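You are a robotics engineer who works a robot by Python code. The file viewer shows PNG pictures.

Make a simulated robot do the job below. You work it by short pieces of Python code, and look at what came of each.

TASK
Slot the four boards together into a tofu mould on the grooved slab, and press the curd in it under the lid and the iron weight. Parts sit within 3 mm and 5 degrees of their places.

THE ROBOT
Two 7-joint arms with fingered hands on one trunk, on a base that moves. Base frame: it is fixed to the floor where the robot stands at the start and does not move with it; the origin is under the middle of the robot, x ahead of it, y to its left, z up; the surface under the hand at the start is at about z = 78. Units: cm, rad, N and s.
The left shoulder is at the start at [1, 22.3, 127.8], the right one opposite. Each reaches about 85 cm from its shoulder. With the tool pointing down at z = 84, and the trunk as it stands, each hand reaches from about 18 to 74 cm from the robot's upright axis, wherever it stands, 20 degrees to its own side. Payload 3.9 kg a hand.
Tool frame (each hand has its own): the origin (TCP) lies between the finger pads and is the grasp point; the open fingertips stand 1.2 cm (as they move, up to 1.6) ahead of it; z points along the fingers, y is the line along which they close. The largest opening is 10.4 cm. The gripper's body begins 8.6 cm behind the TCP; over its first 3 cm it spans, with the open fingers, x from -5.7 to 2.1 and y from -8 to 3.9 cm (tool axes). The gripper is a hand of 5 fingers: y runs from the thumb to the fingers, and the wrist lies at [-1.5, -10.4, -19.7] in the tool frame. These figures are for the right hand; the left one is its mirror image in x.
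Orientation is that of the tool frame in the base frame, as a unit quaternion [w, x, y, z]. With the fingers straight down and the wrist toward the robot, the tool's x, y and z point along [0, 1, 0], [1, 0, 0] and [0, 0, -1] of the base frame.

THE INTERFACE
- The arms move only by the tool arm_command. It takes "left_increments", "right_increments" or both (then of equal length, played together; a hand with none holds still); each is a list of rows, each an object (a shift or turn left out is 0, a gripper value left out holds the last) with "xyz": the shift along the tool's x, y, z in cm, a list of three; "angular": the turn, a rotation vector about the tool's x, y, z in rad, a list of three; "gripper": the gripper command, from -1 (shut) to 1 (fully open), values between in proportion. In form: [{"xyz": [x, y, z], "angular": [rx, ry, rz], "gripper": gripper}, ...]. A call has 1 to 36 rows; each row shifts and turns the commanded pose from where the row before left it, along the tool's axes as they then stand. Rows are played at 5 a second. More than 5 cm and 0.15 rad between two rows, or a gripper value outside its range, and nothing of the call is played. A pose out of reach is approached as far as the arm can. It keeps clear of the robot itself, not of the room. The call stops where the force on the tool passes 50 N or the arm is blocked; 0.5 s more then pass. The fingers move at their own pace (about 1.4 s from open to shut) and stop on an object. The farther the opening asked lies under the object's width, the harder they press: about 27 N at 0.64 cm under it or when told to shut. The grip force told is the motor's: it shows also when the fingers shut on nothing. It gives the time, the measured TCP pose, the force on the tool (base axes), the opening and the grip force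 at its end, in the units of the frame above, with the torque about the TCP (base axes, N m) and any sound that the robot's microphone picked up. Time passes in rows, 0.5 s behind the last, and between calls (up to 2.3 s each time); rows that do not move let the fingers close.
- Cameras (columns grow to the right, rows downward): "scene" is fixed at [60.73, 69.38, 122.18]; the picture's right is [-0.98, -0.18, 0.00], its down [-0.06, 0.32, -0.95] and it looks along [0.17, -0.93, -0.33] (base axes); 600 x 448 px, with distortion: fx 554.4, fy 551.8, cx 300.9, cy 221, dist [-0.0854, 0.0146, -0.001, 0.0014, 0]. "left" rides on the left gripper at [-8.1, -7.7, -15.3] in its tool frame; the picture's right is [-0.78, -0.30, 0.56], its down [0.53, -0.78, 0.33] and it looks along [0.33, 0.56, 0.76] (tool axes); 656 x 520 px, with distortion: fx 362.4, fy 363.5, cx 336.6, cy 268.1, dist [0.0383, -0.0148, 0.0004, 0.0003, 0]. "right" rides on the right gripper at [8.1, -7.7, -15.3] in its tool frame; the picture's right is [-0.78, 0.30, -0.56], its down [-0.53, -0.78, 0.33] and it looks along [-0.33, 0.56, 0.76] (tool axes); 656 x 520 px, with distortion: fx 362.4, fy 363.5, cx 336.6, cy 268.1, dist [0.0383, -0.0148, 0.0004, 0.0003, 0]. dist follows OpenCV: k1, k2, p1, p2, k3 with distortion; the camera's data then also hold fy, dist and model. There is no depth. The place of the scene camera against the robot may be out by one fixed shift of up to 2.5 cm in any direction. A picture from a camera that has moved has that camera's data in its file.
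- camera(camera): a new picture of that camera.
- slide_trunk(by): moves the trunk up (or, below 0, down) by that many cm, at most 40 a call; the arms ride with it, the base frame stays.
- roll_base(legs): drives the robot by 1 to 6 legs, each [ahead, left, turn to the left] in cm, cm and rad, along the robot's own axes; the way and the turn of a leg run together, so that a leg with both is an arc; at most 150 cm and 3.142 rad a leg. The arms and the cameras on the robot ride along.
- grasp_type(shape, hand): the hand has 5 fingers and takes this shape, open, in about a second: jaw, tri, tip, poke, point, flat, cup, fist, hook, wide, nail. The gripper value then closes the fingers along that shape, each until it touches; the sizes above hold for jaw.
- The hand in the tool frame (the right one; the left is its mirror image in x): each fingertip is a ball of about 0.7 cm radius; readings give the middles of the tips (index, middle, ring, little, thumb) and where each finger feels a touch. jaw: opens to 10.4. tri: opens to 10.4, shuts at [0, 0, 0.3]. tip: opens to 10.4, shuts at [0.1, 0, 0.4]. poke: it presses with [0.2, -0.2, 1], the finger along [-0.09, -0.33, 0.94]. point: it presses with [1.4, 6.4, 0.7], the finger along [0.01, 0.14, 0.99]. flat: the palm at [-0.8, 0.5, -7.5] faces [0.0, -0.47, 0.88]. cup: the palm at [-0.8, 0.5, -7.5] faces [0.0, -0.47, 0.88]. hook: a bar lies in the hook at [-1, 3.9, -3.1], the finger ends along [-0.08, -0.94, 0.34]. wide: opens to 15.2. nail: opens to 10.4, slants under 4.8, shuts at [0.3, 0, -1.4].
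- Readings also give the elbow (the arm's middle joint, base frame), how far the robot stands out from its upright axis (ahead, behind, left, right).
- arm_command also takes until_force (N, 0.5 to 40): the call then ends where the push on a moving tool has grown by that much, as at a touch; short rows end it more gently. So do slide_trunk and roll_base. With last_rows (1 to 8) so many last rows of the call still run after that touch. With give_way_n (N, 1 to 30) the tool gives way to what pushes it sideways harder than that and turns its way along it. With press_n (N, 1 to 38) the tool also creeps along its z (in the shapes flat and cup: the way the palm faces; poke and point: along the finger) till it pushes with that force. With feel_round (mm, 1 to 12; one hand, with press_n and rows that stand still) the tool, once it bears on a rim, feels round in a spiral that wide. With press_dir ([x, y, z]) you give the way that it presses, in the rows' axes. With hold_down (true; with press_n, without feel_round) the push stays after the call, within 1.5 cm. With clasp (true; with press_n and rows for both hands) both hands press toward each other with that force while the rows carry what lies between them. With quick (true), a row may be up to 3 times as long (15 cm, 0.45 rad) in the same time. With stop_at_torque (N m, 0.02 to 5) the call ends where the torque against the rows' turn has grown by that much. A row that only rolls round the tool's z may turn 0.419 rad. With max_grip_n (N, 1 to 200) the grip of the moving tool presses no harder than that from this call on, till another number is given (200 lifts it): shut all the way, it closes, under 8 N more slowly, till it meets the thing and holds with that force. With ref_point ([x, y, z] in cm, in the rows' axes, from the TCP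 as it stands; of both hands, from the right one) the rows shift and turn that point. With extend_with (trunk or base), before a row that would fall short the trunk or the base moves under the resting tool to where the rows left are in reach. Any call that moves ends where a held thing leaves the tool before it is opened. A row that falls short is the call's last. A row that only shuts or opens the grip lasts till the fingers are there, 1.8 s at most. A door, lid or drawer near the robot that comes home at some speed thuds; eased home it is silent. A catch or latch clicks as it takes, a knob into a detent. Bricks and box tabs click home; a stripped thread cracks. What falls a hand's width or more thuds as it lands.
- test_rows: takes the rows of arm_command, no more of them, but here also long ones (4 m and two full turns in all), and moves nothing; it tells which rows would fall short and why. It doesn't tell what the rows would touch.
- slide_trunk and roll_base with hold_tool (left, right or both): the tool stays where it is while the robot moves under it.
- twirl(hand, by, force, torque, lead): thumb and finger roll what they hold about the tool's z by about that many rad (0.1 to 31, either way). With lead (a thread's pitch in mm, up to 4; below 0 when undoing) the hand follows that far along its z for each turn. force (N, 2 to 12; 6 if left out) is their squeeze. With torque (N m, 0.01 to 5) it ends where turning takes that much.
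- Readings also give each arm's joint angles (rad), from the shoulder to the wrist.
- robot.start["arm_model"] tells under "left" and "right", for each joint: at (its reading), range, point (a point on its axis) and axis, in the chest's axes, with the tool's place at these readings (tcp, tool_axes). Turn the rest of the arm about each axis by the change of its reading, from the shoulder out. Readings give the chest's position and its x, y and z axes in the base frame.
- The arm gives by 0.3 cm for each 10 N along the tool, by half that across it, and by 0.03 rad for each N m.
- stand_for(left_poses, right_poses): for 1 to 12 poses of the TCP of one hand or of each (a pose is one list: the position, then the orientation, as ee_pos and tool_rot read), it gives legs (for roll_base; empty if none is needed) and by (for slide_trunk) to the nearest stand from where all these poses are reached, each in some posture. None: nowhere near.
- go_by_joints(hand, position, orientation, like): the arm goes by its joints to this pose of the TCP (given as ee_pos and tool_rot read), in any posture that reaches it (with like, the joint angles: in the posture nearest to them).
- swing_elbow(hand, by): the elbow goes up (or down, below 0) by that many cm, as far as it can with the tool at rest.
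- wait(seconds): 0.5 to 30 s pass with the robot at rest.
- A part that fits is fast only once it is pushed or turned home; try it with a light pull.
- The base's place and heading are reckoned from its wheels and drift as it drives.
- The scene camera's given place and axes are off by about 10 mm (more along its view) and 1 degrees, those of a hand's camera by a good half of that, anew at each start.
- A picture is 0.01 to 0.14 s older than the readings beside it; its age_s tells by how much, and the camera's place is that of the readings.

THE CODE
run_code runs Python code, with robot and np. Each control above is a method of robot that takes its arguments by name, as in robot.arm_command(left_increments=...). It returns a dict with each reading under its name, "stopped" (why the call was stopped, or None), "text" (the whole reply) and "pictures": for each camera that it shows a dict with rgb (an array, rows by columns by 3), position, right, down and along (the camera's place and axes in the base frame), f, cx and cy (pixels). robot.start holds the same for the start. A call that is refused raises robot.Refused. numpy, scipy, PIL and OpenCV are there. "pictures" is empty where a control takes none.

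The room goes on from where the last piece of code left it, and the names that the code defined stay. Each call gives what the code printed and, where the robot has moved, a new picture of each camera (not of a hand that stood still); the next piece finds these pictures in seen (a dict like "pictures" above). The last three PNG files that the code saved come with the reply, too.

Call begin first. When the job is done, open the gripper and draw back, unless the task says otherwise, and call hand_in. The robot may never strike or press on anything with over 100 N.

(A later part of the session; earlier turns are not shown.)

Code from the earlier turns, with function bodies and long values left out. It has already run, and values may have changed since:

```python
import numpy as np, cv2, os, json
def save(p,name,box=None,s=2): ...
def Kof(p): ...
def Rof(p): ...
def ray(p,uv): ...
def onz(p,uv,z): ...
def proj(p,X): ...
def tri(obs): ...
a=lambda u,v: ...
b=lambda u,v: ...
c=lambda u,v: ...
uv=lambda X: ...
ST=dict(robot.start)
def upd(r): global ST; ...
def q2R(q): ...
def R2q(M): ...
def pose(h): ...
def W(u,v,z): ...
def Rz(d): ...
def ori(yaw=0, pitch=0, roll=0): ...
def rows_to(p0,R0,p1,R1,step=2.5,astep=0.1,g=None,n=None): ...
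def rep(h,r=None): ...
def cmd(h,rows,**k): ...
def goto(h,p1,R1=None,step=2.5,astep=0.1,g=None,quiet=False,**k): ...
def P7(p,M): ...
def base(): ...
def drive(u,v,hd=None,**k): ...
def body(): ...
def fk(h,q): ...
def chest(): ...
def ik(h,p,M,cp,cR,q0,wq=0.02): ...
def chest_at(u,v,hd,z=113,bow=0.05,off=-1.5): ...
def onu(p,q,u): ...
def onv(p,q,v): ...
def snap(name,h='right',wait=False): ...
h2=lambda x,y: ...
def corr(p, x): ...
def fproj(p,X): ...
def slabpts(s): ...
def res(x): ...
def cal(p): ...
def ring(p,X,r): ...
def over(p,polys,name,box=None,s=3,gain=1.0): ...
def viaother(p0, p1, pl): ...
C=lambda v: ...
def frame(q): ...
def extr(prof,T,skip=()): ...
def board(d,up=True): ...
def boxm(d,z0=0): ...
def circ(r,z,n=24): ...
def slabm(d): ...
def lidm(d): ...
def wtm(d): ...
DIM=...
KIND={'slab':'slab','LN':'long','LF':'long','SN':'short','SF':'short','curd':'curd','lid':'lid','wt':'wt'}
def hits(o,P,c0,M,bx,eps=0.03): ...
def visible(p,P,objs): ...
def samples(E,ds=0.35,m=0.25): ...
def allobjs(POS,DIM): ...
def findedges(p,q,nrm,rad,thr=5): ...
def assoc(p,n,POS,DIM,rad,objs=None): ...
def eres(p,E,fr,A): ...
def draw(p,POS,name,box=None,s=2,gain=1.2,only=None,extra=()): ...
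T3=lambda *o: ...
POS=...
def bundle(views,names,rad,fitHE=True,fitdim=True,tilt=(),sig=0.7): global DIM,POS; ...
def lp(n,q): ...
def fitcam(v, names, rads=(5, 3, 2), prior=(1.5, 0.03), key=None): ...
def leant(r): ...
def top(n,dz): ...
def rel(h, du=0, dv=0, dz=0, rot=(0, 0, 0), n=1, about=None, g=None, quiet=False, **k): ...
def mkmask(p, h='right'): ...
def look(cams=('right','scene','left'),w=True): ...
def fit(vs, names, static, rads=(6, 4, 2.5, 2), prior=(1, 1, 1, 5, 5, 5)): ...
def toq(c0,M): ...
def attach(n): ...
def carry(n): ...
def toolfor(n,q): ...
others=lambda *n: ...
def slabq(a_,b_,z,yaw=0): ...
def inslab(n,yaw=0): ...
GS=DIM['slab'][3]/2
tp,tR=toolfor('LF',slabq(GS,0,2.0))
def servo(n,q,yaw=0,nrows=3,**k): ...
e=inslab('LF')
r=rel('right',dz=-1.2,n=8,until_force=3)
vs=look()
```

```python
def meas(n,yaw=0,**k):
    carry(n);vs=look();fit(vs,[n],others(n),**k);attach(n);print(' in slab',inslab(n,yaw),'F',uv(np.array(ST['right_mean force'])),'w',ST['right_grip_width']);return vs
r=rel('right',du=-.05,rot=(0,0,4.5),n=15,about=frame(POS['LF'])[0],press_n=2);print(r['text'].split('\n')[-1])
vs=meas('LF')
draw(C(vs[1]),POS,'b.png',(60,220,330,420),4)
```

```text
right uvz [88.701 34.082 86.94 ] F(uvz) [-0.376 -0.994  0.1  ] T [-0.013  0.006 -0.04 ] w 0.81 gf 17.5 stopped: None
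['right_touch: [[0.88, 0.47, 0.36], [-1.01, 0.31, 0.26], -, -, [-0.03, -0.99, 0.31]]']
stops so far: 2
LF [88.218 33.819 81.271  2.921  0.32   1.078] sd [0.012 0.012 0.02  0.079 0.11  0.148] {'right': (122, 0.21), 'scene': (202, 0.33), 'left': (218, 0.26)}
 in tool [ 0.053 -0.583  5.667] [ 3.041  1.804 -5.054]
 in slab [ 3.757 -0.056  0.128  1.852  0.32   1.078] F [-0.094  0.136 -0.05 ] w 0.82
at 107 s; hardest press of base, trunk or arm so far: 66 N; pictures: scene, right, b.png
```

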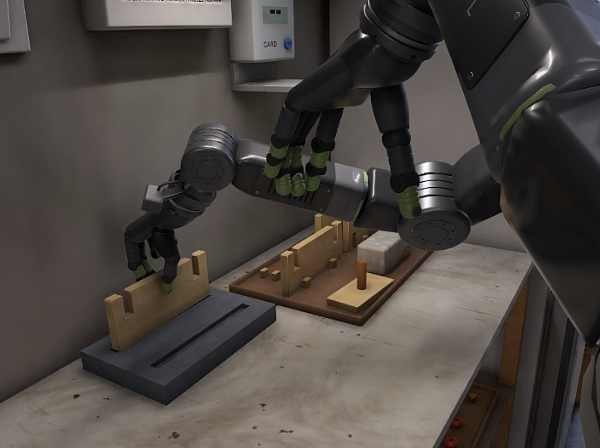

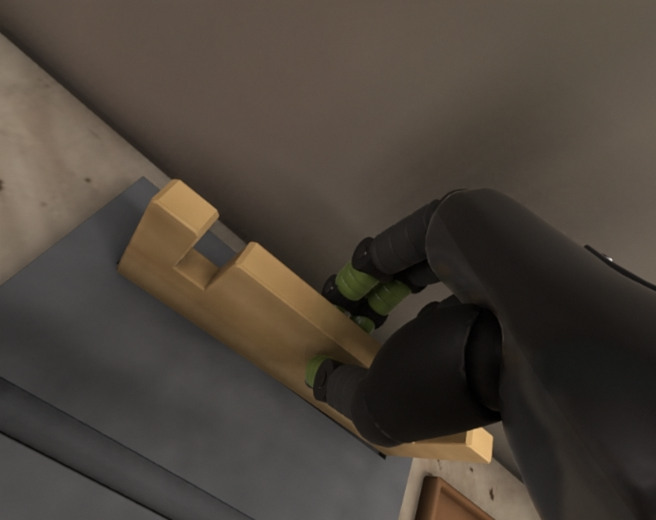

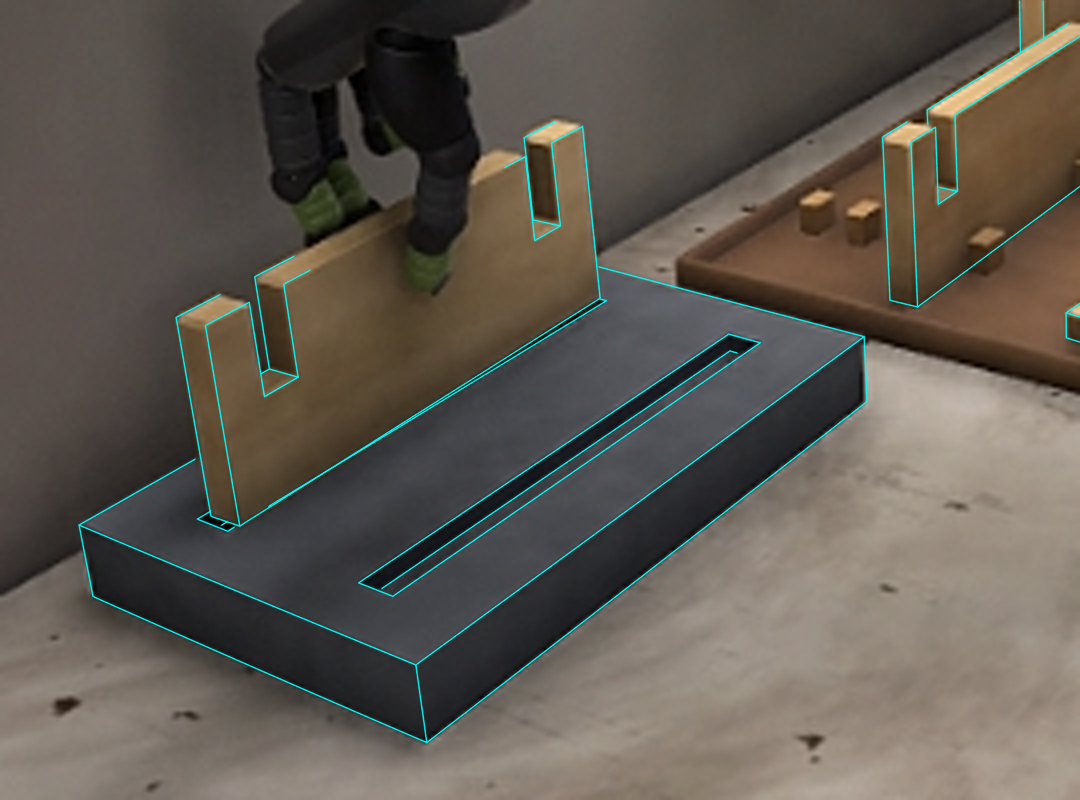

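```python
for i in range(4):
    vs=look(('right','scene'),w=False);fit(vs,['LF'],['slab','LN'],rads=(5,2.5));print('   ',inslab('LF'),ST['right_force'],ST['right_grip_force'],ST['right_fingertips'][:2])
```

```text
LF [88.219 33.811 81.261  2.882  0.264  1.186] sd [0.015 0.017 0.028 0.098 0.155 0.188] {'right': (124, 0.23), 'scene': (205, 0.34)}
    [ 3.758 -0.065  0.118  1.814  0.264  1.186] [-0.1, 0.6, -0.1] 17.8 [[0.74, 0.91, 0.37], [-0.99, 0.69, 0.33]]
LF [88.219 33.812 81.262  2.889  0.257  1.171] sd [0.015 0.017 0.028 0.098 0.154 0.187] {'right': (124, 0.22), 'scene': (205, 0.32)}
    [ 3.759 -0.064  0.119  1.821  0.257  1.171] [-0.1, 0.6, -0.1] 17.8 [[0.74, 0.91, 0.37], [-0.99, 0.69, 0.33]]
LF [88.221 33.812 81.255  2.877  0.269  1.179] sd [0.015 0.017 0.028 0.098 0.155 0.187] {'right': (124, 0.2), 'scene': (205, 0.35)}
    [ 3.761 -0.063  0.112  1.809  0.269  1.179] [-0.1, 0.6, -0.1] 17.8 [[0.74, 0.91, 0.37], [-0.99, 0.69, 0.33]]
LF [88.219 33.81  81.268  2.885  0.234  1.162] sd [0.015 0.017 0.027 0.098 0.152 0.187] {'right': (124, 0.2), 'scene': (205, 0.31)}
    [ 3.758 -0.066  0.125  1.817  0.234  1.162] [-0.1, 0.6, -0.1] 17.8 [[0.74, 0.91, 0.37], [-0.99, 0.69, 0.33]]
at 107 s; hardest press of base, trunk or arm so far: 66 N; pictures: none, as the robot has not moved
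```

```python
for i in range(4):
    e=inslab('LF')
    if e[2]<-.2:break
    r=rel('right',du=float(np.clip(GS-e[0],-.15,.15)),dv=float(np.clip(-e[1],-.1,.1)),rot=(0,0,float(np.clip(-e[3],-1.2,1.2))),n=6,about=frame(POS['LF'])[0],press_n=3)
    vs=meas('LF')
draw(C(vs[1]),POS,'b.png',(60,220,330,420),4)
```

```text
right uvz [88.798 34.022 86.92 ] F(uvz) [-0.877  0.633  1.1  ] T [-0.029  0.107 -0.05 ] w 0.85 gf 17.9 stopped: None
['right_touch: [[0.89, 0.49, 0.26], [-1.0, 0.28, 0.25], -, -, [-0.12, -1.02, 0.33]]']
LF [88.211 33.791 81.315  2.786  0.091  2.119] sd [0.012 0.012 0.017 0.081 0.102 0.146] {'right': (122, 0.21), 'scene': (201, 0.2), 'left': (217, 0.21)}
 in tool [ 0.077 -0.652  5.602] [ 2.714  2.674 -4.592]
 in slab [ 3.75  -0.084  0.172  1.718  0.091  2.119] F [-0.851 -0.607  1.78 ] w 0.85
right uvz [88.941 34.097 86.95 ] F(uvz) [-1.359 -1.789  1.9  ] T [-0.028  0.075 -0.04 ] w 0.86 gf 18.0 stopped: None
['right_touch: [[0.95, 0.4, 0.26], [-1.09, 0.33, 0.3], -, -, [-0.15, -0.96, 0.29]]']
LF [88.233 33.876 81.307  2.618  0.091  2.852] sd [0.011 0.012 0.017 0.079 0.102 0.146] {'right': (122, 0.19), 'scene': (202, 0.19), 'left': (212, 0.17)}
 in tool [ 0.107 -0.776  5.637] [ 2.714  3.411 -3.438]
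 in slab [3.774 0.    0.164 1.55  0.091 2.852] F [-1.198 -0.907  1.81 ] w 0.86
right uvz [89.167 34.15  87.02 ] F(uvz) [-0.761  0.036  2.5  ] T [-0.003  0.095 -0.05 ] w 0.85 gf 18.1 stopped: None
['right_touch: [[0.86, 0.46, 0.32], [-1.13, 0.39, 0.31], -, -, [-0.14, -0.98, 0.34]]']
LF [88.238 33.866 81.3    2.488  0.127  3.661] sd [0.01  0.012 0.016 0.075 0.1   0.147] {'right': (125, 0.15), 'scene': (201, 0.18), 'left': (213, 0.16)}
 in tool [ 0.027 -1.066  5.71 ] [ 2.856  4.569 -2.561]
 in slab [ 3.778 -0.01   0.157  1.42   0.127  3.661] F [-0.894  0.221  3.35 ] w 0.81
right uvz [89.188 34.179 86.65 ] F(uvz) [-0.726 -0.058 -1.6  ] T [-0.034  0.062 -0.12 ] w 0.73 gf 18.3 stopped: None
['right_touch: [[0.81, 0.28, 0.36], [-0.52, 0.16, 0.17], -, -, [-0.2, -1.21, 0.29]]']
LF [88.403 33.69  80.877  1.278 -1.348  3.65 ] sd [0.014 0.012 0.021 0.088 0.116 0.169] {'right': (122, 0.36), 'scene': (160, 0.2), 'left': (173, 0.29)}
 in tool [-0.187 -0.887  5.79 ] [ 1.422  4.298 -2.454]
 in slab [ 3.94  -0.189 -0.266  0.21  -1.348  3.65 ] F [-0.853  0.482 -0.84 ] w 0.78
at 115 s; hardest press of base, trunk or arm so far: 66 N; pictures: scene, right, b.png
```

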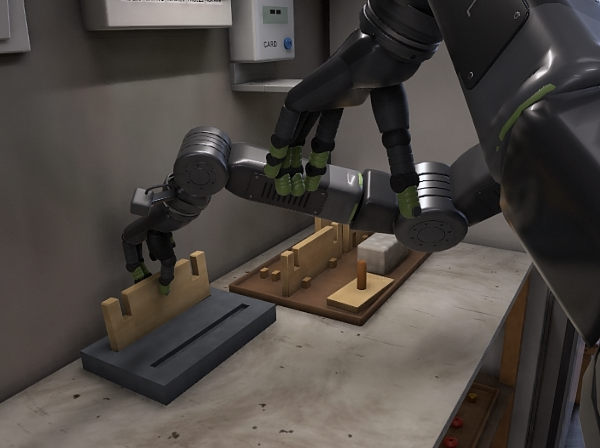

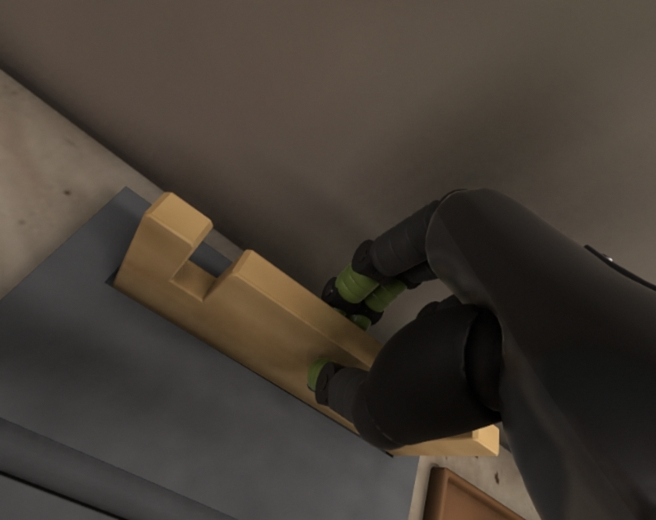

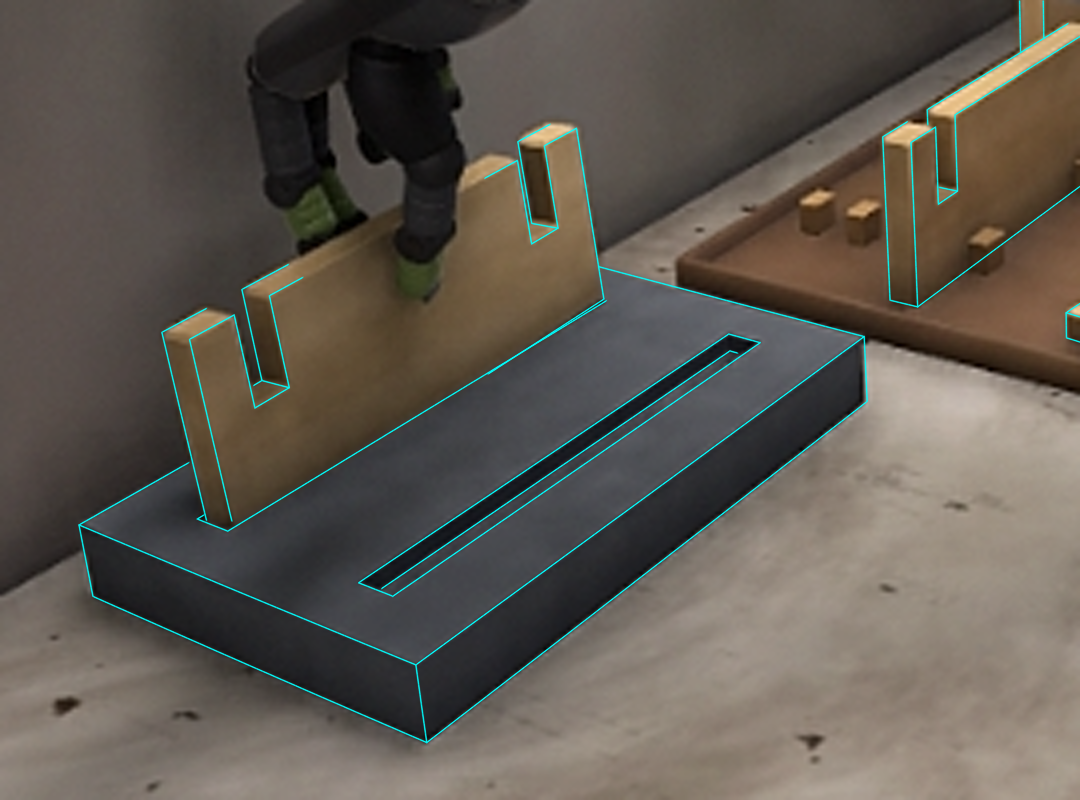

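```python
r=rel('right',du=-.35,dv=.12,n=4)
vs=meas('LF')
r=rel('right',dz=-.9,n=8,until_force=4)
vs=meas('LF')
draw(C(vs[1]),POS,'b.png',(60,220,330,420),4)
```

```text
right uvz [89.055 34.449 86.59 ] F(uvz) [ 0.585 -0.422 -0.8  ] T [-0.034 -0.023 -0.05 ] w 0.78 gf 17.8 stopped: None
['right_touch: [[0.82, 0.4, 0.3], [-0.8, 0.32, 0.29], -, -, [-0.27, -1.01, 0.3]]']
LF [88.311 33.897 80.9    1.366 -0.341  1.467] sd [0.014 0.012 0.022 0.085 0.118 0.179] {'right': (99, 0.17), 'scene': (142, 0.2), 'left': (151, 0.28)}
 in tool [-0.258 -0.83   5.701] [ 2.309  1.997 -2.013]
 in slab [ 3.852  0.02  -0.243  0.298 -0.341  1.467] F [ 0.395 -0.429 -0.83 ] w 0.79
right uvz [89.012 34.337 86.16 ] F(uvz) [-0.878 -0.222  0.1  ] T [0.028 0.011 0.03 ] w 0.85 gf 17.8 stopped: stopped in row 8 (right hand): the force on the tool changed by as much as was asked; the commanded pose now lies on the row's line, as far along as the tool got
['right_touch: [[0.77, 0.28, 0.36], [-1.12, 0.21, 0.27], -, -, [-0.1, -1.11, 0.28]]']
LF [88.319 33.982 80.484  1.014  0.169  0.855] sd [0.028 0.013 0.023 0.098 0.125 0.276] {'right': (81, 0.21), 'scene': (140, 0.21), 'left': (148, 0.27)}
 in tool [-0.061 -0.767  5.677] [ 2.715  1.45  -2.382]
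 in slab [ 3.861  0.105 -0.659 -0.054  0.169  0.855] F [-0.009 -0.804 -0.58 ] w 0.84
at 119 s; hardest press of base, trunk or arm so far: 66 N; pictures: scene, right, b.png
```

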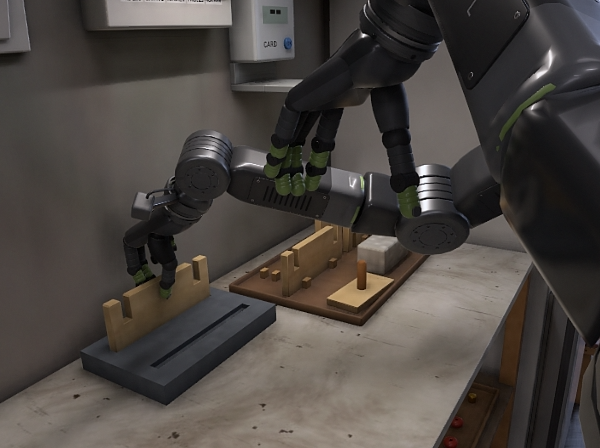

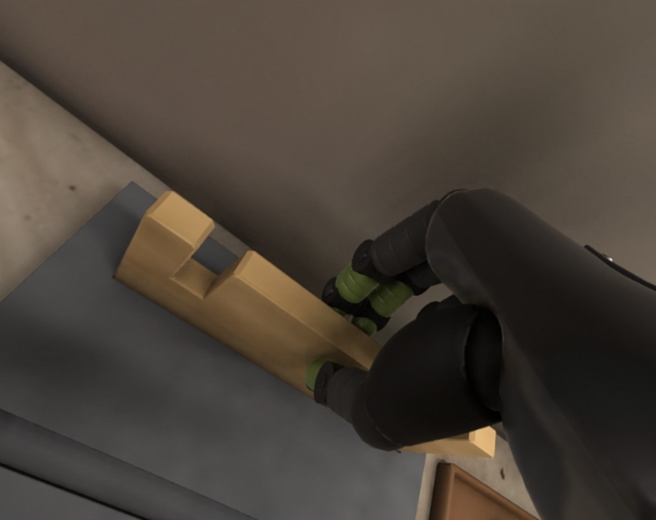

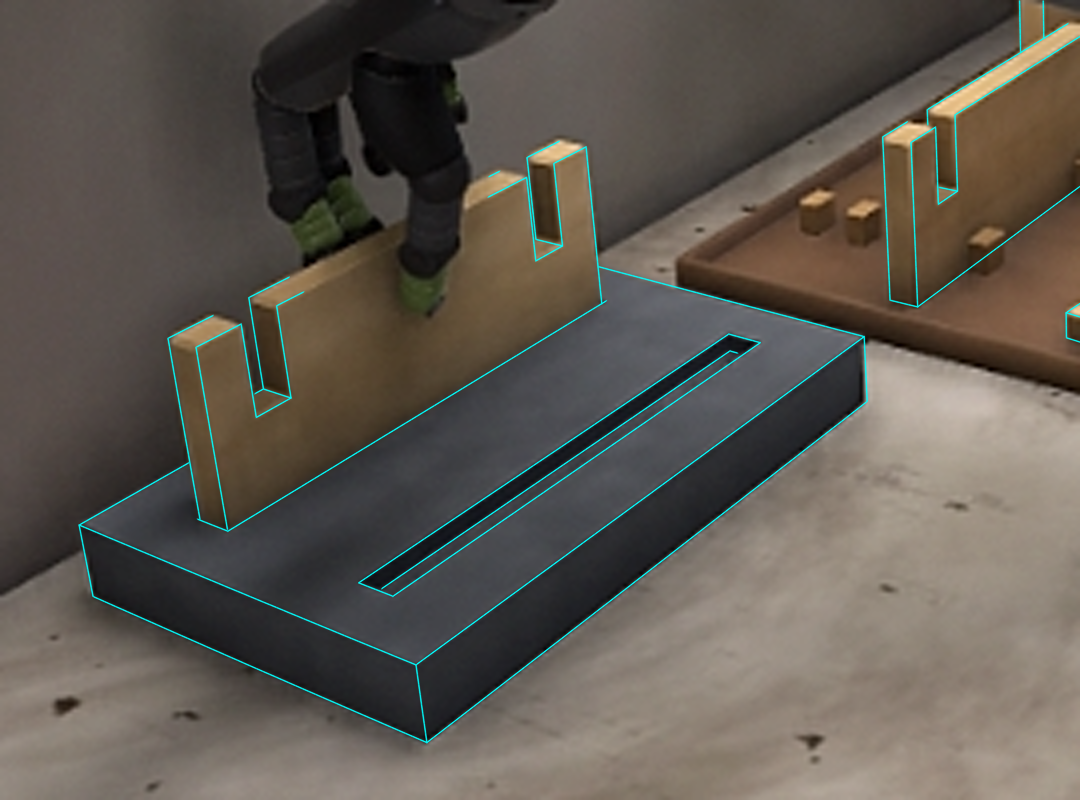

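```python
r=rel('right',dv=-.1,du=-.05,dz=-.05,n=3)
vs=meas('LF')
r=cmd('right',[{'gripper':-.6},{'gripper':-.6},{'gripper':-.4},{'gripper':-.2},{'gripper':-.2}]);rep('right');print(leant(r))
r=rel('right',du=-.3,dz=5,n=6)
vs=look();fit(vs,['LF'],others('LF'));print(inslab('LF'))
```

```text
right uvz [88.87  34.402 86.2  ] F(uvz) [0.925 0.666 2.2  ] T [ 0.011 -0.028  0.05 ] w 0.85 gf 17.4 stopped: None
['right_touch: [[0.79, 0.33, 0.27], [-1.05, 0.16, 0.35], -, -, [-0.18, -1.13, 0.27]]']
LF [88.318 33.979 80.481  0.974  0.131  0.063] sd [0.027 0.013 0.023 0.099 0.124 0.269] {'right': (79, 0.25), 'scene': (133, 0.2), 'left': (145, 0.24)}
 in tool [-0.133 -0.642  5.723] [ 2.567  0.726 -2.6  ]
 in slab [ 3.86   0.101 -0.662 -0.094  0.131  0.063] F [0.743 0.011 1.65 ] w 0.85
right uvz [88.859 34.376 86.15 ] F(uvz) [0.434 1.123 0.   ] T [0.028 0.011 0.01 ] w 3.96 gf 0.1 stopped: None
[]
right uvz [88.516 34.322 91.03 ] F(uvz) [-0.585  0.422  0.1  ] T [ 0.004 -0.009  0.   ] w 3.97 gf 0.0 stopped: None
LF [88.359 33.962 80.476  0.999  0.094 -0.084] sd [0.028 0.014 0.02  0.087 0.12  0.269] {'right': (110, 0.1), 'scene': (177, 0.17), 'left': (165, 0.19)}
[ 3.901  0.083 -0.667 -0.069  0.094 -0.084]
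at 125 s; hardest press of base, trunk or arm so far: 66 N; pictures: scene, right
```

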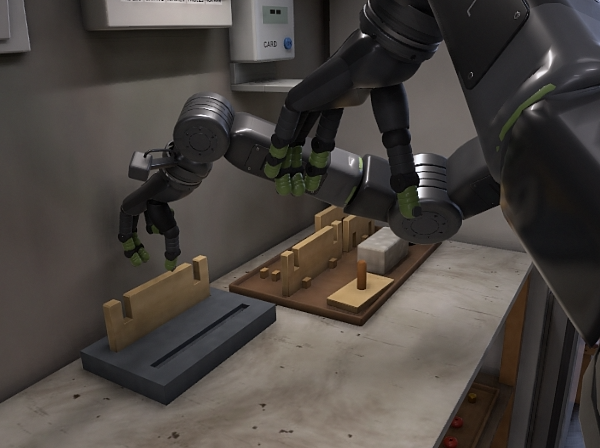

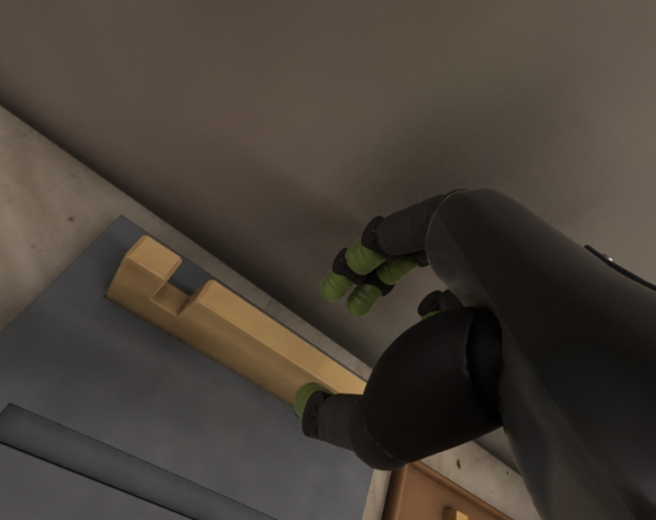

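```python
y=POS['LN'][3]
r=goto('right',W(80.2,20,91.5),ori(y),step=2);body()
r=goto('right',top('LN',2.8)+W(.4,.1,0),ori(y),step=1.5);body()
r=goto('right',top('LN',-1.9)+W(.4,.1,0),ori(y),step=0.6,until_force=5);print(leant(r))
vs=look();fit(vs,['LN'],others('LN'),rads=(4,2));attach('LN')
```

```text
right uvz [80.207 19.995 91.64 ] F(uvz) [-0.315  0.843  1.2  ] T [-0.006 -0.013  0.03 ] w 3.97 gf 0.0 stopped: None
  err [ 0.007 -0.005  0.14 ] ang [ 0.106 -0.347 -0.113]
elbows L [ 25.576  68.484 112.2  ] R [47.968  2.283 97.13 ] chest [  9.817  31.823 117.63 ] [ 0.941  0.335 -0.039] trunk [-29.1, 10.1] out [49.6, 37.3, 28.0, 61.0]
right uvz [80.2    4.309 89.29 ] F(uvz) [ 0.035 -0.094  0.5  ] T [-0.021 -0.029  0.04 ] w 3.97 gf 0.0 stopped: None
  err [-0.015 -0.106  0.042] ang [ 0.214  0.292 -0.019]
elbows L [ 25.877  68.223 112.3  ] R [42.392 -3.506 97.43 ] chest [  9.737  31.58  117.68 ] [ 0.941  0.335 -0.038] trunk [-29.1, 10.1] out [45.9, 37.3, 28.0, 73.0]
right uvz [80.107  4.328 84.55 ] F(uvz) [-0.106 -0.573  0.2  ] T [ 0.013 -0.006  0.01 ] w 3.97 gf 0.0 stopped: None
  err [-0.076 -0.103  0.002] ang [-0.359  0.308  0.047]
[]
LN [79.785  4.352 78.791  1.244  0.241  0.37 ] sd [0.018 0.019 0.03  0.102 0.163 0.143] {'right': (119, 0.15), 'scene': (130, 0.34), 'left': (85, 0.28)}
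 in tool [ 0.02  -0.338  5.71 ] [0.68  0.198 0.123]
at 133 s; hardest press of base, trunk or arm so far: 66 N; pictures: scene, right
```

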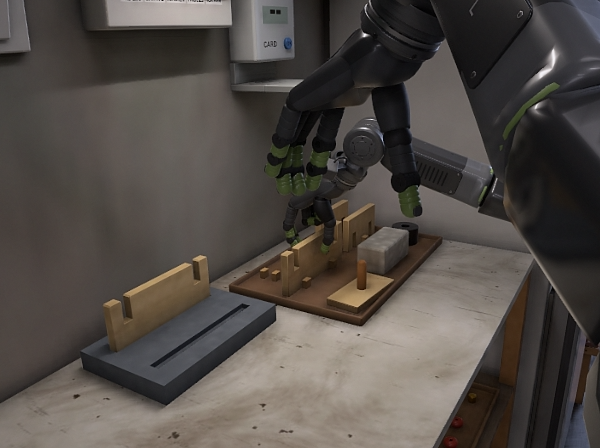

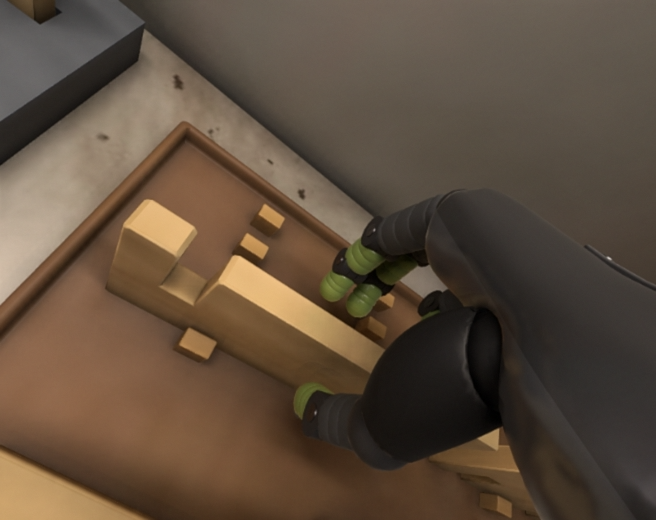

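```python
r=cmd('right',[{'gripper':-1}]*2,max_grip_n=10);rep('right');print(ST['right_fingertips'],leant(r))
vs=look();fit(vs,['LN'],others('LN'));attach('LN')
r=rel('right',dz=1.5,n=4);r=rel('right',dz=3,n=5)
vs=meas('LN');print(ST['right_fingertips'])
```

```text
right uvz [80.087  4.353 84.51 ] F(uvz) [0.457 0.491 0.4  ] T [ 0.054 -0.001 -0.05 ] w 0.65 gf 10.2 stopped: None
[[0.94, 0.81, 0.49], [-0.92, 0.82, 0.41], [-2.48, -0.76, -5.9], [-3.66, -0.79, -6.48], [-0.01, -1.64, 0.24]] ['right_touch: [[0.93, 0.27, 0.5], [-0.89, 0.27, 0.32], -, -, [-0.01, -1.05, 0.31]]']
LN [79.771  4.338 78.836  1.228  0.09   1.365] sd [0.018 0.018 0.031 0.113 0.163 0.142] {'right': (105, 0.2), 'scene': (128, 0.46), 'left': (91, 0.31)}
 in tool [ 0.013 -0.284  5.665] [0.369 1.166 0.109]
right uvz [80.194  4.467 86.07 ] F(uvz) [-0.094 -0.035 -1.1  ] T [-0.006 -0.013 -0.01 ] w 0.61 gf 10.2 stopped: None
['right_touch: [[0.86, 0.27, 0.47], [-0.94, 0.34, 0.39], -, -, [-0.09, -1.12, 0.31]]']
right uvz [80.301  4.294 89.05 ] F(uvz) [ 0.129 -0.059 -1.   ] T [-0.057  0.011 -0.01 ] w 0.49 gf 10.1 stopped: None
['right_touch: [[0.9, 0.33, 0.47], [-0.89, 0.49, 0.4], -, -, [-0.01, -1.11, 0.36]]']
LN [79.902  4.128 83.179  3.475 -1.584  0.854] sd [0.013 0.016 0.024 0.089 0.13  0.108] {'right': (120, 0.09), 'scene': (145, 0.14), 'left': (84, 0.22)}
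 in tool [-0.097 -0.398  5.862] [-1.097  0.733  2.355]
 in slab [ -5.11  -29.588   2.039   2.407  -1.584   0.854] F [-0.301 -0.251 -0.72 ] w 0.48
[[0.94, 0.81, 0.49], [-0.98, 0.93, 0.37], [-2.53, -0.53, -6.61], [-3.63, -0.66, -7.02], [0.0, -1.56, 0.43]]
at 139 s; hardest press of base, trunk or arm so far: 66 N; pictures: scene, right
```

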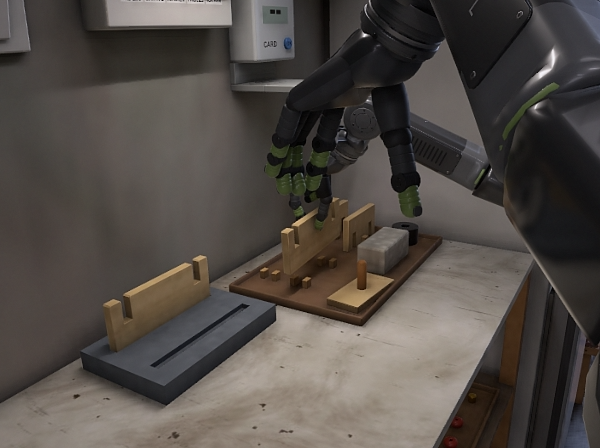

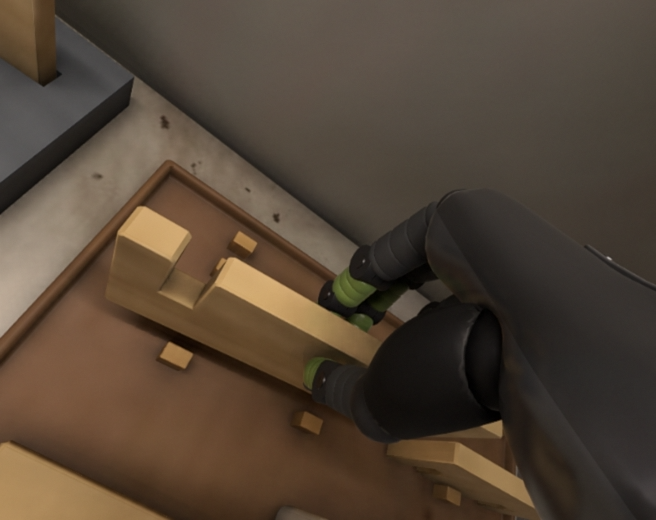

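```python
def sq(a_,b_,z,yaw=0,tx=0,ty=0):
    q=slabq(a_,b_,z,yaw);q[4]=tx;q[5]=ty;return q
def ends(n):
    c0,M=frame(POS[n]);cs,Ms=frame(POS['slab']);l=DIM[KIND[n]][0]/2
    return [Ms.T@(c0+M@np.array([0,s*l,0])-cs) for s in(1,-1)]
tp,tR=toolfor('LN',sq(-GS,0,2.3,0,-1.5));r=goto('right',tp,tR,step=1.0);body();print(leant(r))
vs=meas('LN');print(ends('LN'))
vs=servo('LN',sq(-GS,-.1,1.2,0,-3));print(ends('LN'))
vs=servo('LN',sq(-GS,-.1,.85,0,-3));print(ends('LN'))
```

```text
right uvz [80.685 34.106 89.41 ] F(uvz) [ 0.141  0.48  -1.   ] T [ 0.005 -0.041 -0.02 ] w 0.54 gf 10.0 stopped: None
  err [-0.212  0.244  0.102] ang [ 0.142 -0.318  0.431]
elbows L [ 26.105  68.041 112.3  ] R [51.343 13.388 95.51 ] chest [  9.837  31.884 117.55 ] [ 0.941  0.335 -0.04 ] trunk [-29.1, 10.1] out [58.1, 37.2, 28.1, 50.2]
['right_touch: [[0.81, 0.37, 0.48], [-0.92, 0.43, 0.34], -, -, [-0.01, -1.1, 0.46]]']
LN [80.283 33.833 83.705  0.641 -1.339 -0.106] sd [0.011 0.01  0.017 0.079 0.099 0.095] {'right': (118, 0.15), 'scene': (173, 0.14), 'left': (197, 0.18)}
 in tool [-0.284 -0.492  5.698] [-1.186  0.89   1.501]
 in slab [-4.175  0.105  2.563 -0.427 -1.339 -0.106] F [-0.104 -0.263 -0.79 ] w 0.54
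[array([-4.101, 10.035,  2.331]), array([-4.249, -9.825,  2.796])]
right uvz [80.978 34.152 88.09 ] F(uvz) [-0.831  0.223 -0.1  ] T [-0.009 -0.004  0.01 ] w 0.54 gf 10.0 stopped: None
LN [80.514 33.609 82.365  1.06  -3.018 -0.245] sd [0.011 0.01  0.017 0.075 0.102 0.093] {'right': (123, 0.13), 'scene': (181, 0.13), 'left': (189, 0.17)}
 in tool [-0.343 -0.583  5.739] [-1.075  0.874  1.362]
 in slab [-3.949 -0.123  1.223 -0.008 -3.018 -0.245] F [ 0.022 -0.002 -1.01 ] tips [[0.91, 0.85, 0.48], [-0.98, 0.93, 0.37]] [-0.1, -1.54, 0.35]
[array([-3.947,  9.796,  0.7  ]), array([ -3.952, -10.042,   1.746])]
right uvz [80.906 33.944 87.8  ] F(uvz) [-0.081  0.503 -1.7  ] T [ 0.044 -0.005  0.03 ] w 0.5 gf 10.0 stopped: None
LN [80.586 33.717 82.02   1.384 -1.889 -0.104] sd [0.01  0.01  0.017 0.077 0.104 0.094] {'right': (125, 0.19), 'scene': (177, 0.11), 'left': (193, 0.15)}
 in tool [-0.028 -0.379  5.782] [0.323 0.405 1.666]
 in slab [-3.875 -0.016  0.878  0.316 -1.889 -0.104] F [ 0.01  -0.199 -0.74 ] tips [[0.98, 0.81, 0.35], [-0.96, 0.93, 0.36]] [-0.1, -1.54, 0.35]
[array([-3.929,  9.911,  0.55 ]), array([-3.82 , -9.944,  1.206])]
at 149 s; hardest press of base, trunk or arm so far: 66 N; pictures: scene, right
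```

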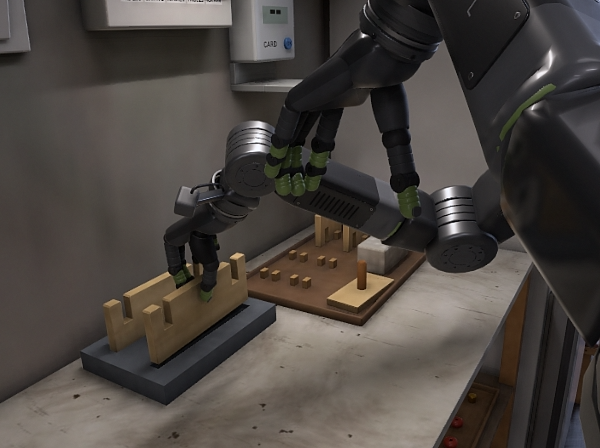

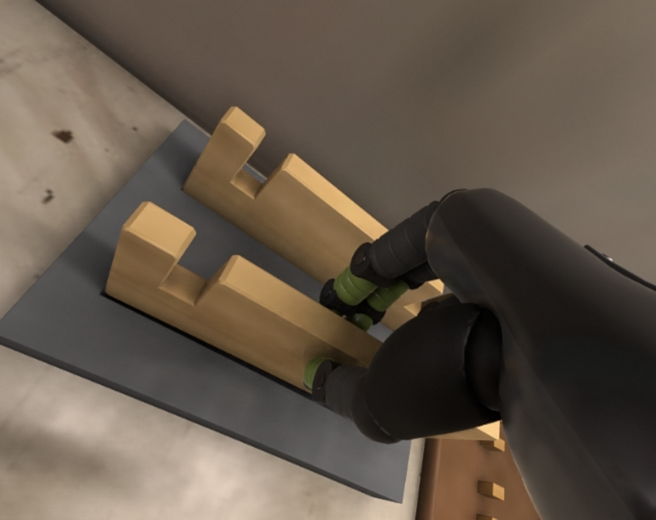

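```python
r=rel('right',du=.03,dz=-.2,n=2)
r=rel('right',dz=-.6,n=4,until_force=3)
vs=meas('LN');print(ends('LN'))
```

```text
right uvz [81.041 33.983 87.51 ] F(uvz) [-0.117 -0.257 -1.8  ] T [ 0.042 -0.027 -0.01 ] w 0.58 gf 10.3 stopped: None
['right_touch: [[0.87, 0.28, 0.35], [-0.92, 0.33, 0.44], -, -, [-0.02, -0.95, 0.27]]']
right uvz [81.059 34.022 87.   ] F(uvz) [-0.456  0.363 -0.4  ] T [-0.019 -0.007  0.02 ] w 0.58 gf 10.0 stopped: None
['right_touch: [[0.89, 0.22, 0.34], [-0.87, 0.44, 0.4], -, -, [-0.03, -1.01, 0.3]]']
LN [80.544 33.826 81.032  1.255 -0.741  1.09 ] sd [0.012 0.012 0.021 0.091 0.12  0.12 ] {'right': (118, 0.41), 'scene': (149, 0.29), 'left': (164, 0.41)}
 in tool [ 0.025 -0.56   5.966] [1.454 1.618 1.556]
 in slab [-3.915  0.093 -0.11   0.187 -0.741  1.09 ] F [ 0.173  0.481 -1.1  ] w 0.58
[array([-3.948, 10.025, -0.239]), array([-3.881, -9.839,  0.019])]
at 151 s; hardest press of base, trunk or arm so far: 66 N; pictures: scene, right
```

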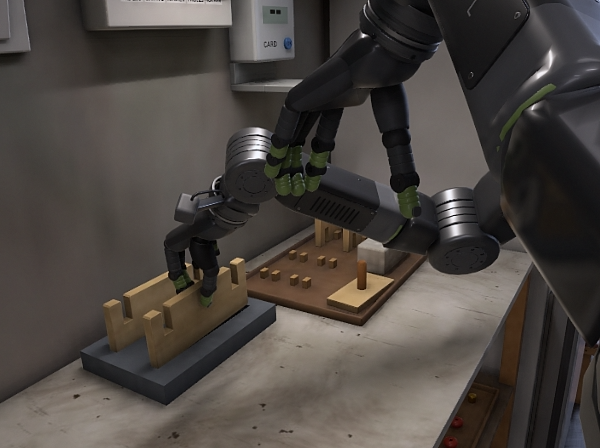

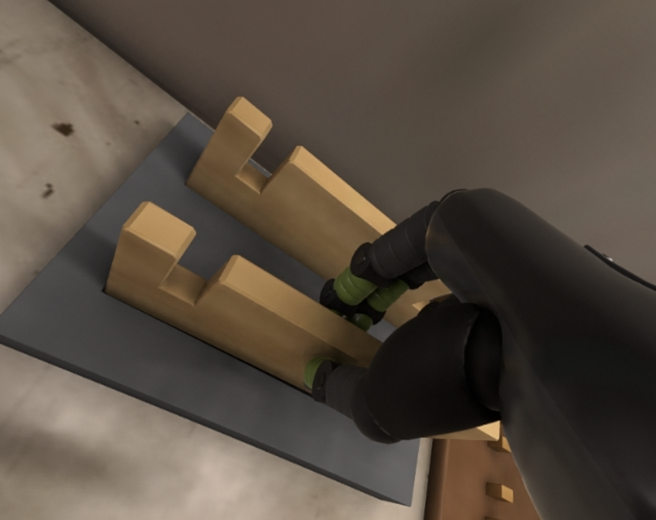

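```python
r=rel('right',du=-.04,dz=-1.1,n=10,until_force=3)
vs=meas('LN');print(ends('LN'))
draw(C(vs[1]),POS,'b.png',(60,220,330,420),4)
```

```text
right uvz [81.041 33.898 86.07 ] F(uvz) [-0.376 -1.849  0.3  ] T [ 0.034  0.023 -0.01 ] w 0.59 gf 9.5 stopped: stopped in row 10 (right hand): the force on the tool changed by as much as was asked; the commanded pose now lies on the row's line, as far along as the tool got
['right_touch: [[0.96, 0.27, 0.4], [-0.77, 0.43, 0.45], -, -, [0.06, -1.0, 0.29]]']
LN [80.521 33.8   80.391  0.904  0.043  2.059] sd [0.04  0.013 0.024 0.106 0.134 0.381] {'right': (63, 0.22), 'scene': (117, 0.37), 'left': (131, 0.34)}
 in tool [ 0.109 -0.582  5.673] [2.136 2.671 1.218]
 in slab [-3.939  0.068 -0.752 -0.164  0.043  2.059] F [-0.32  -1.572 -0.37 ] w 0.59
[array([-3.91 , 10.001, -0.745]), array([-3.967, -9.865, -0.759])]
at 154 s; hardest press of base, trunk or arm so far: 66 N; pictures: scene, right, b.png
```

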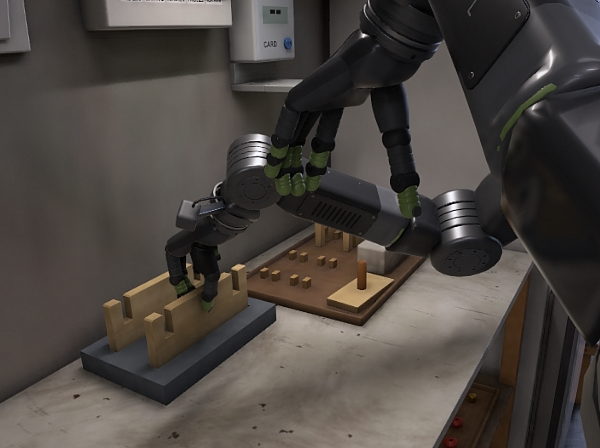

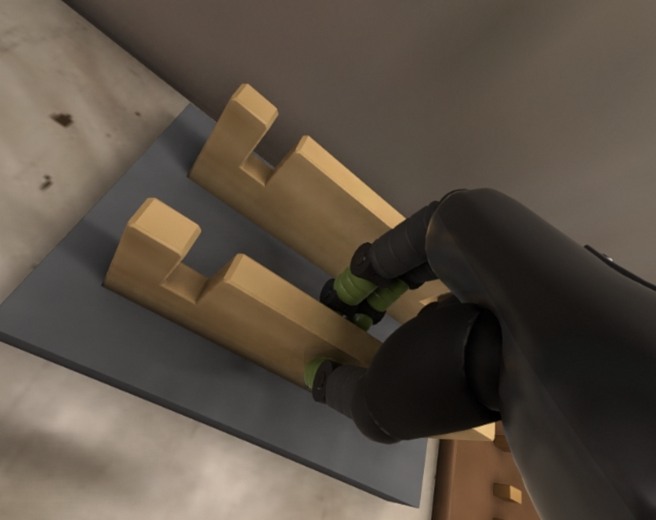

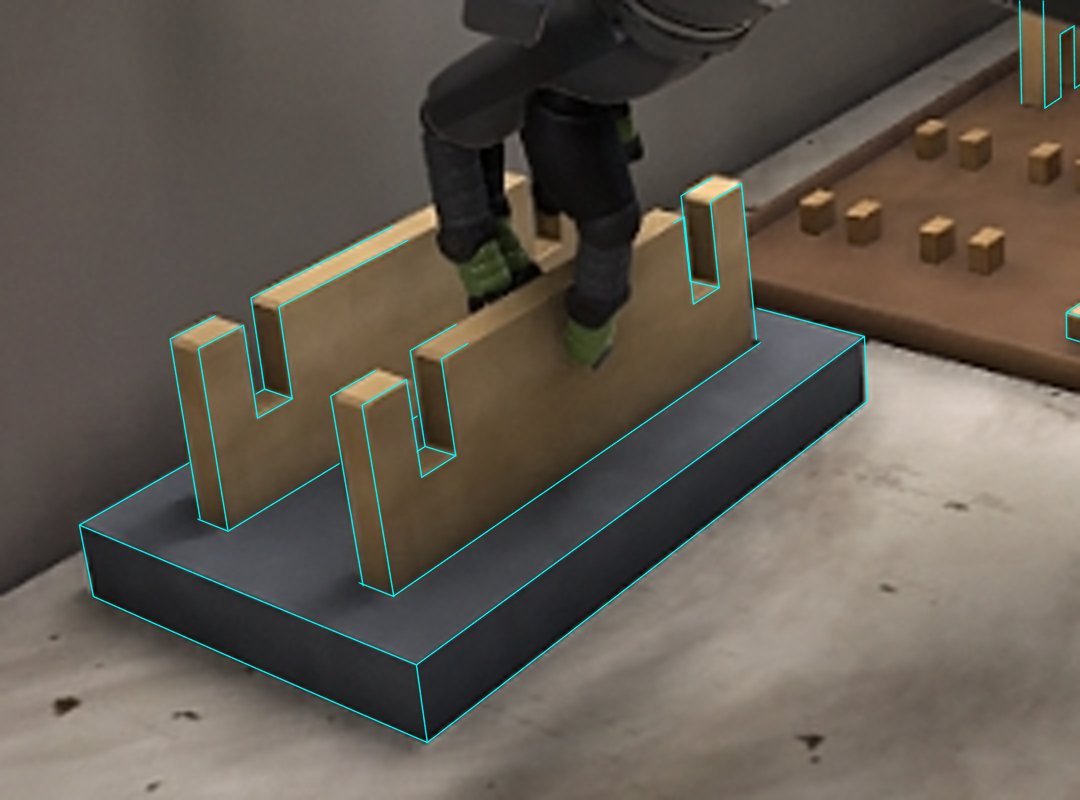

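```python
r=rel('right',du=-.2,n=3)
r=cmd('right',[{'gripper':-.6},{'gripper':-.6},{'gripper':-.4},{'gripper':-.2},{'gripper':-.2}]);rep('right');print(leant(r))
r=rel('right',du=-.3,dz=5.5,n=6)
vs=look();fit(vs,['LN','LF'],others('LN','LF'));print(inslab('LN'),inslab('LF'))
r=goto('right',W(76,26,95),ori(20),step=2)
vs2=look();fit(vs2,['LN','LF'],others('LN','LF'));print(inslab('LN'),inslab('LF'))
draw(C(vs2[0]),POS,'a.png')
```

```text
right uvz [80.752 34.014 86.16 ] F(uvz) [ 1.134 -1.605  0.1  ] T [ 0.011 -0.028  0.03 ] w 0.59 gf 10.0 stopped: None
['right_touch: [[0.87, 0.43, 0.44], [-0.87, 0.39, 0.41], -, -, [0.04, -1.0, 0.31]]']
right uvz [80.834 34.109 86.13 ] F(uvz) [-0.796  0.13   0.   ] T [ 0.025  0.02  -0.02 ] w 4.07 gf 0.1 stopped: None
[]
right uvz [80.514 34.107 91.69 ] F(uvz) [-0.175  0.468  0.5  ] T [0.015 0.016 0.02 ] w 4.07 gf 0.0 stopped: None
LN [80.58  33.831 80.474  1.049  0.1    0.225] sd [0.028 0.013 0.02  0.081 0.12  0.249] {'right': (110, 0.12), 'scene': (164, 0.16), 'left': (168, 0.19)}
LF [88.316 33.974 80.519  1.004  0.073  0.174] sd [0.033 0.016 0.022 0.11  0.13  0.293] {'right': (123, 0.18), 'scene': (145, 0.17), 'left': (142, 0.23)}
[-3.879  0.098 -0.669 -0.019  0.1    0.225] [ 3.859  0.096 -0.624 -0.064  0.073  0.174]
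right uvz [75.879 26.032 94.88 ] F(uvz) [-0.116  0.597  0.   ] T [ 0.001 -0.032 -0.03 ] w 4.07 gf 0.0 stopped: None
  err [-0.121  0.032 -0.12 ] ang [ 0.16  -0.487 -0.635]
LN [80.616 33.823 80.489  1.144  0.231 -0.122] sd [0.024 0.013 0.018 0.085 0.115 0.235] {'right': (182, 0.11), 'scene': (177, 0.15), 'left': (184, 0.15)}
LF [88.402 33.967 80.502  1.165  0.15  -0.439] sd [0.036 0.014 0.02  0.118 0.123 0.324] {'right': (124, 0.13), 'scene': (194, 0.13), 'left': (151, 0.18)}
[-3.843  0.089 -0.653  0.076  0.231 -0.122] [ 3.944  0.087 -0.641  0.097  0.15  -0.439]
at 162 s; hardest press of base, trunk or arm so far: 66 N; pictures: scene, right, a.png
```

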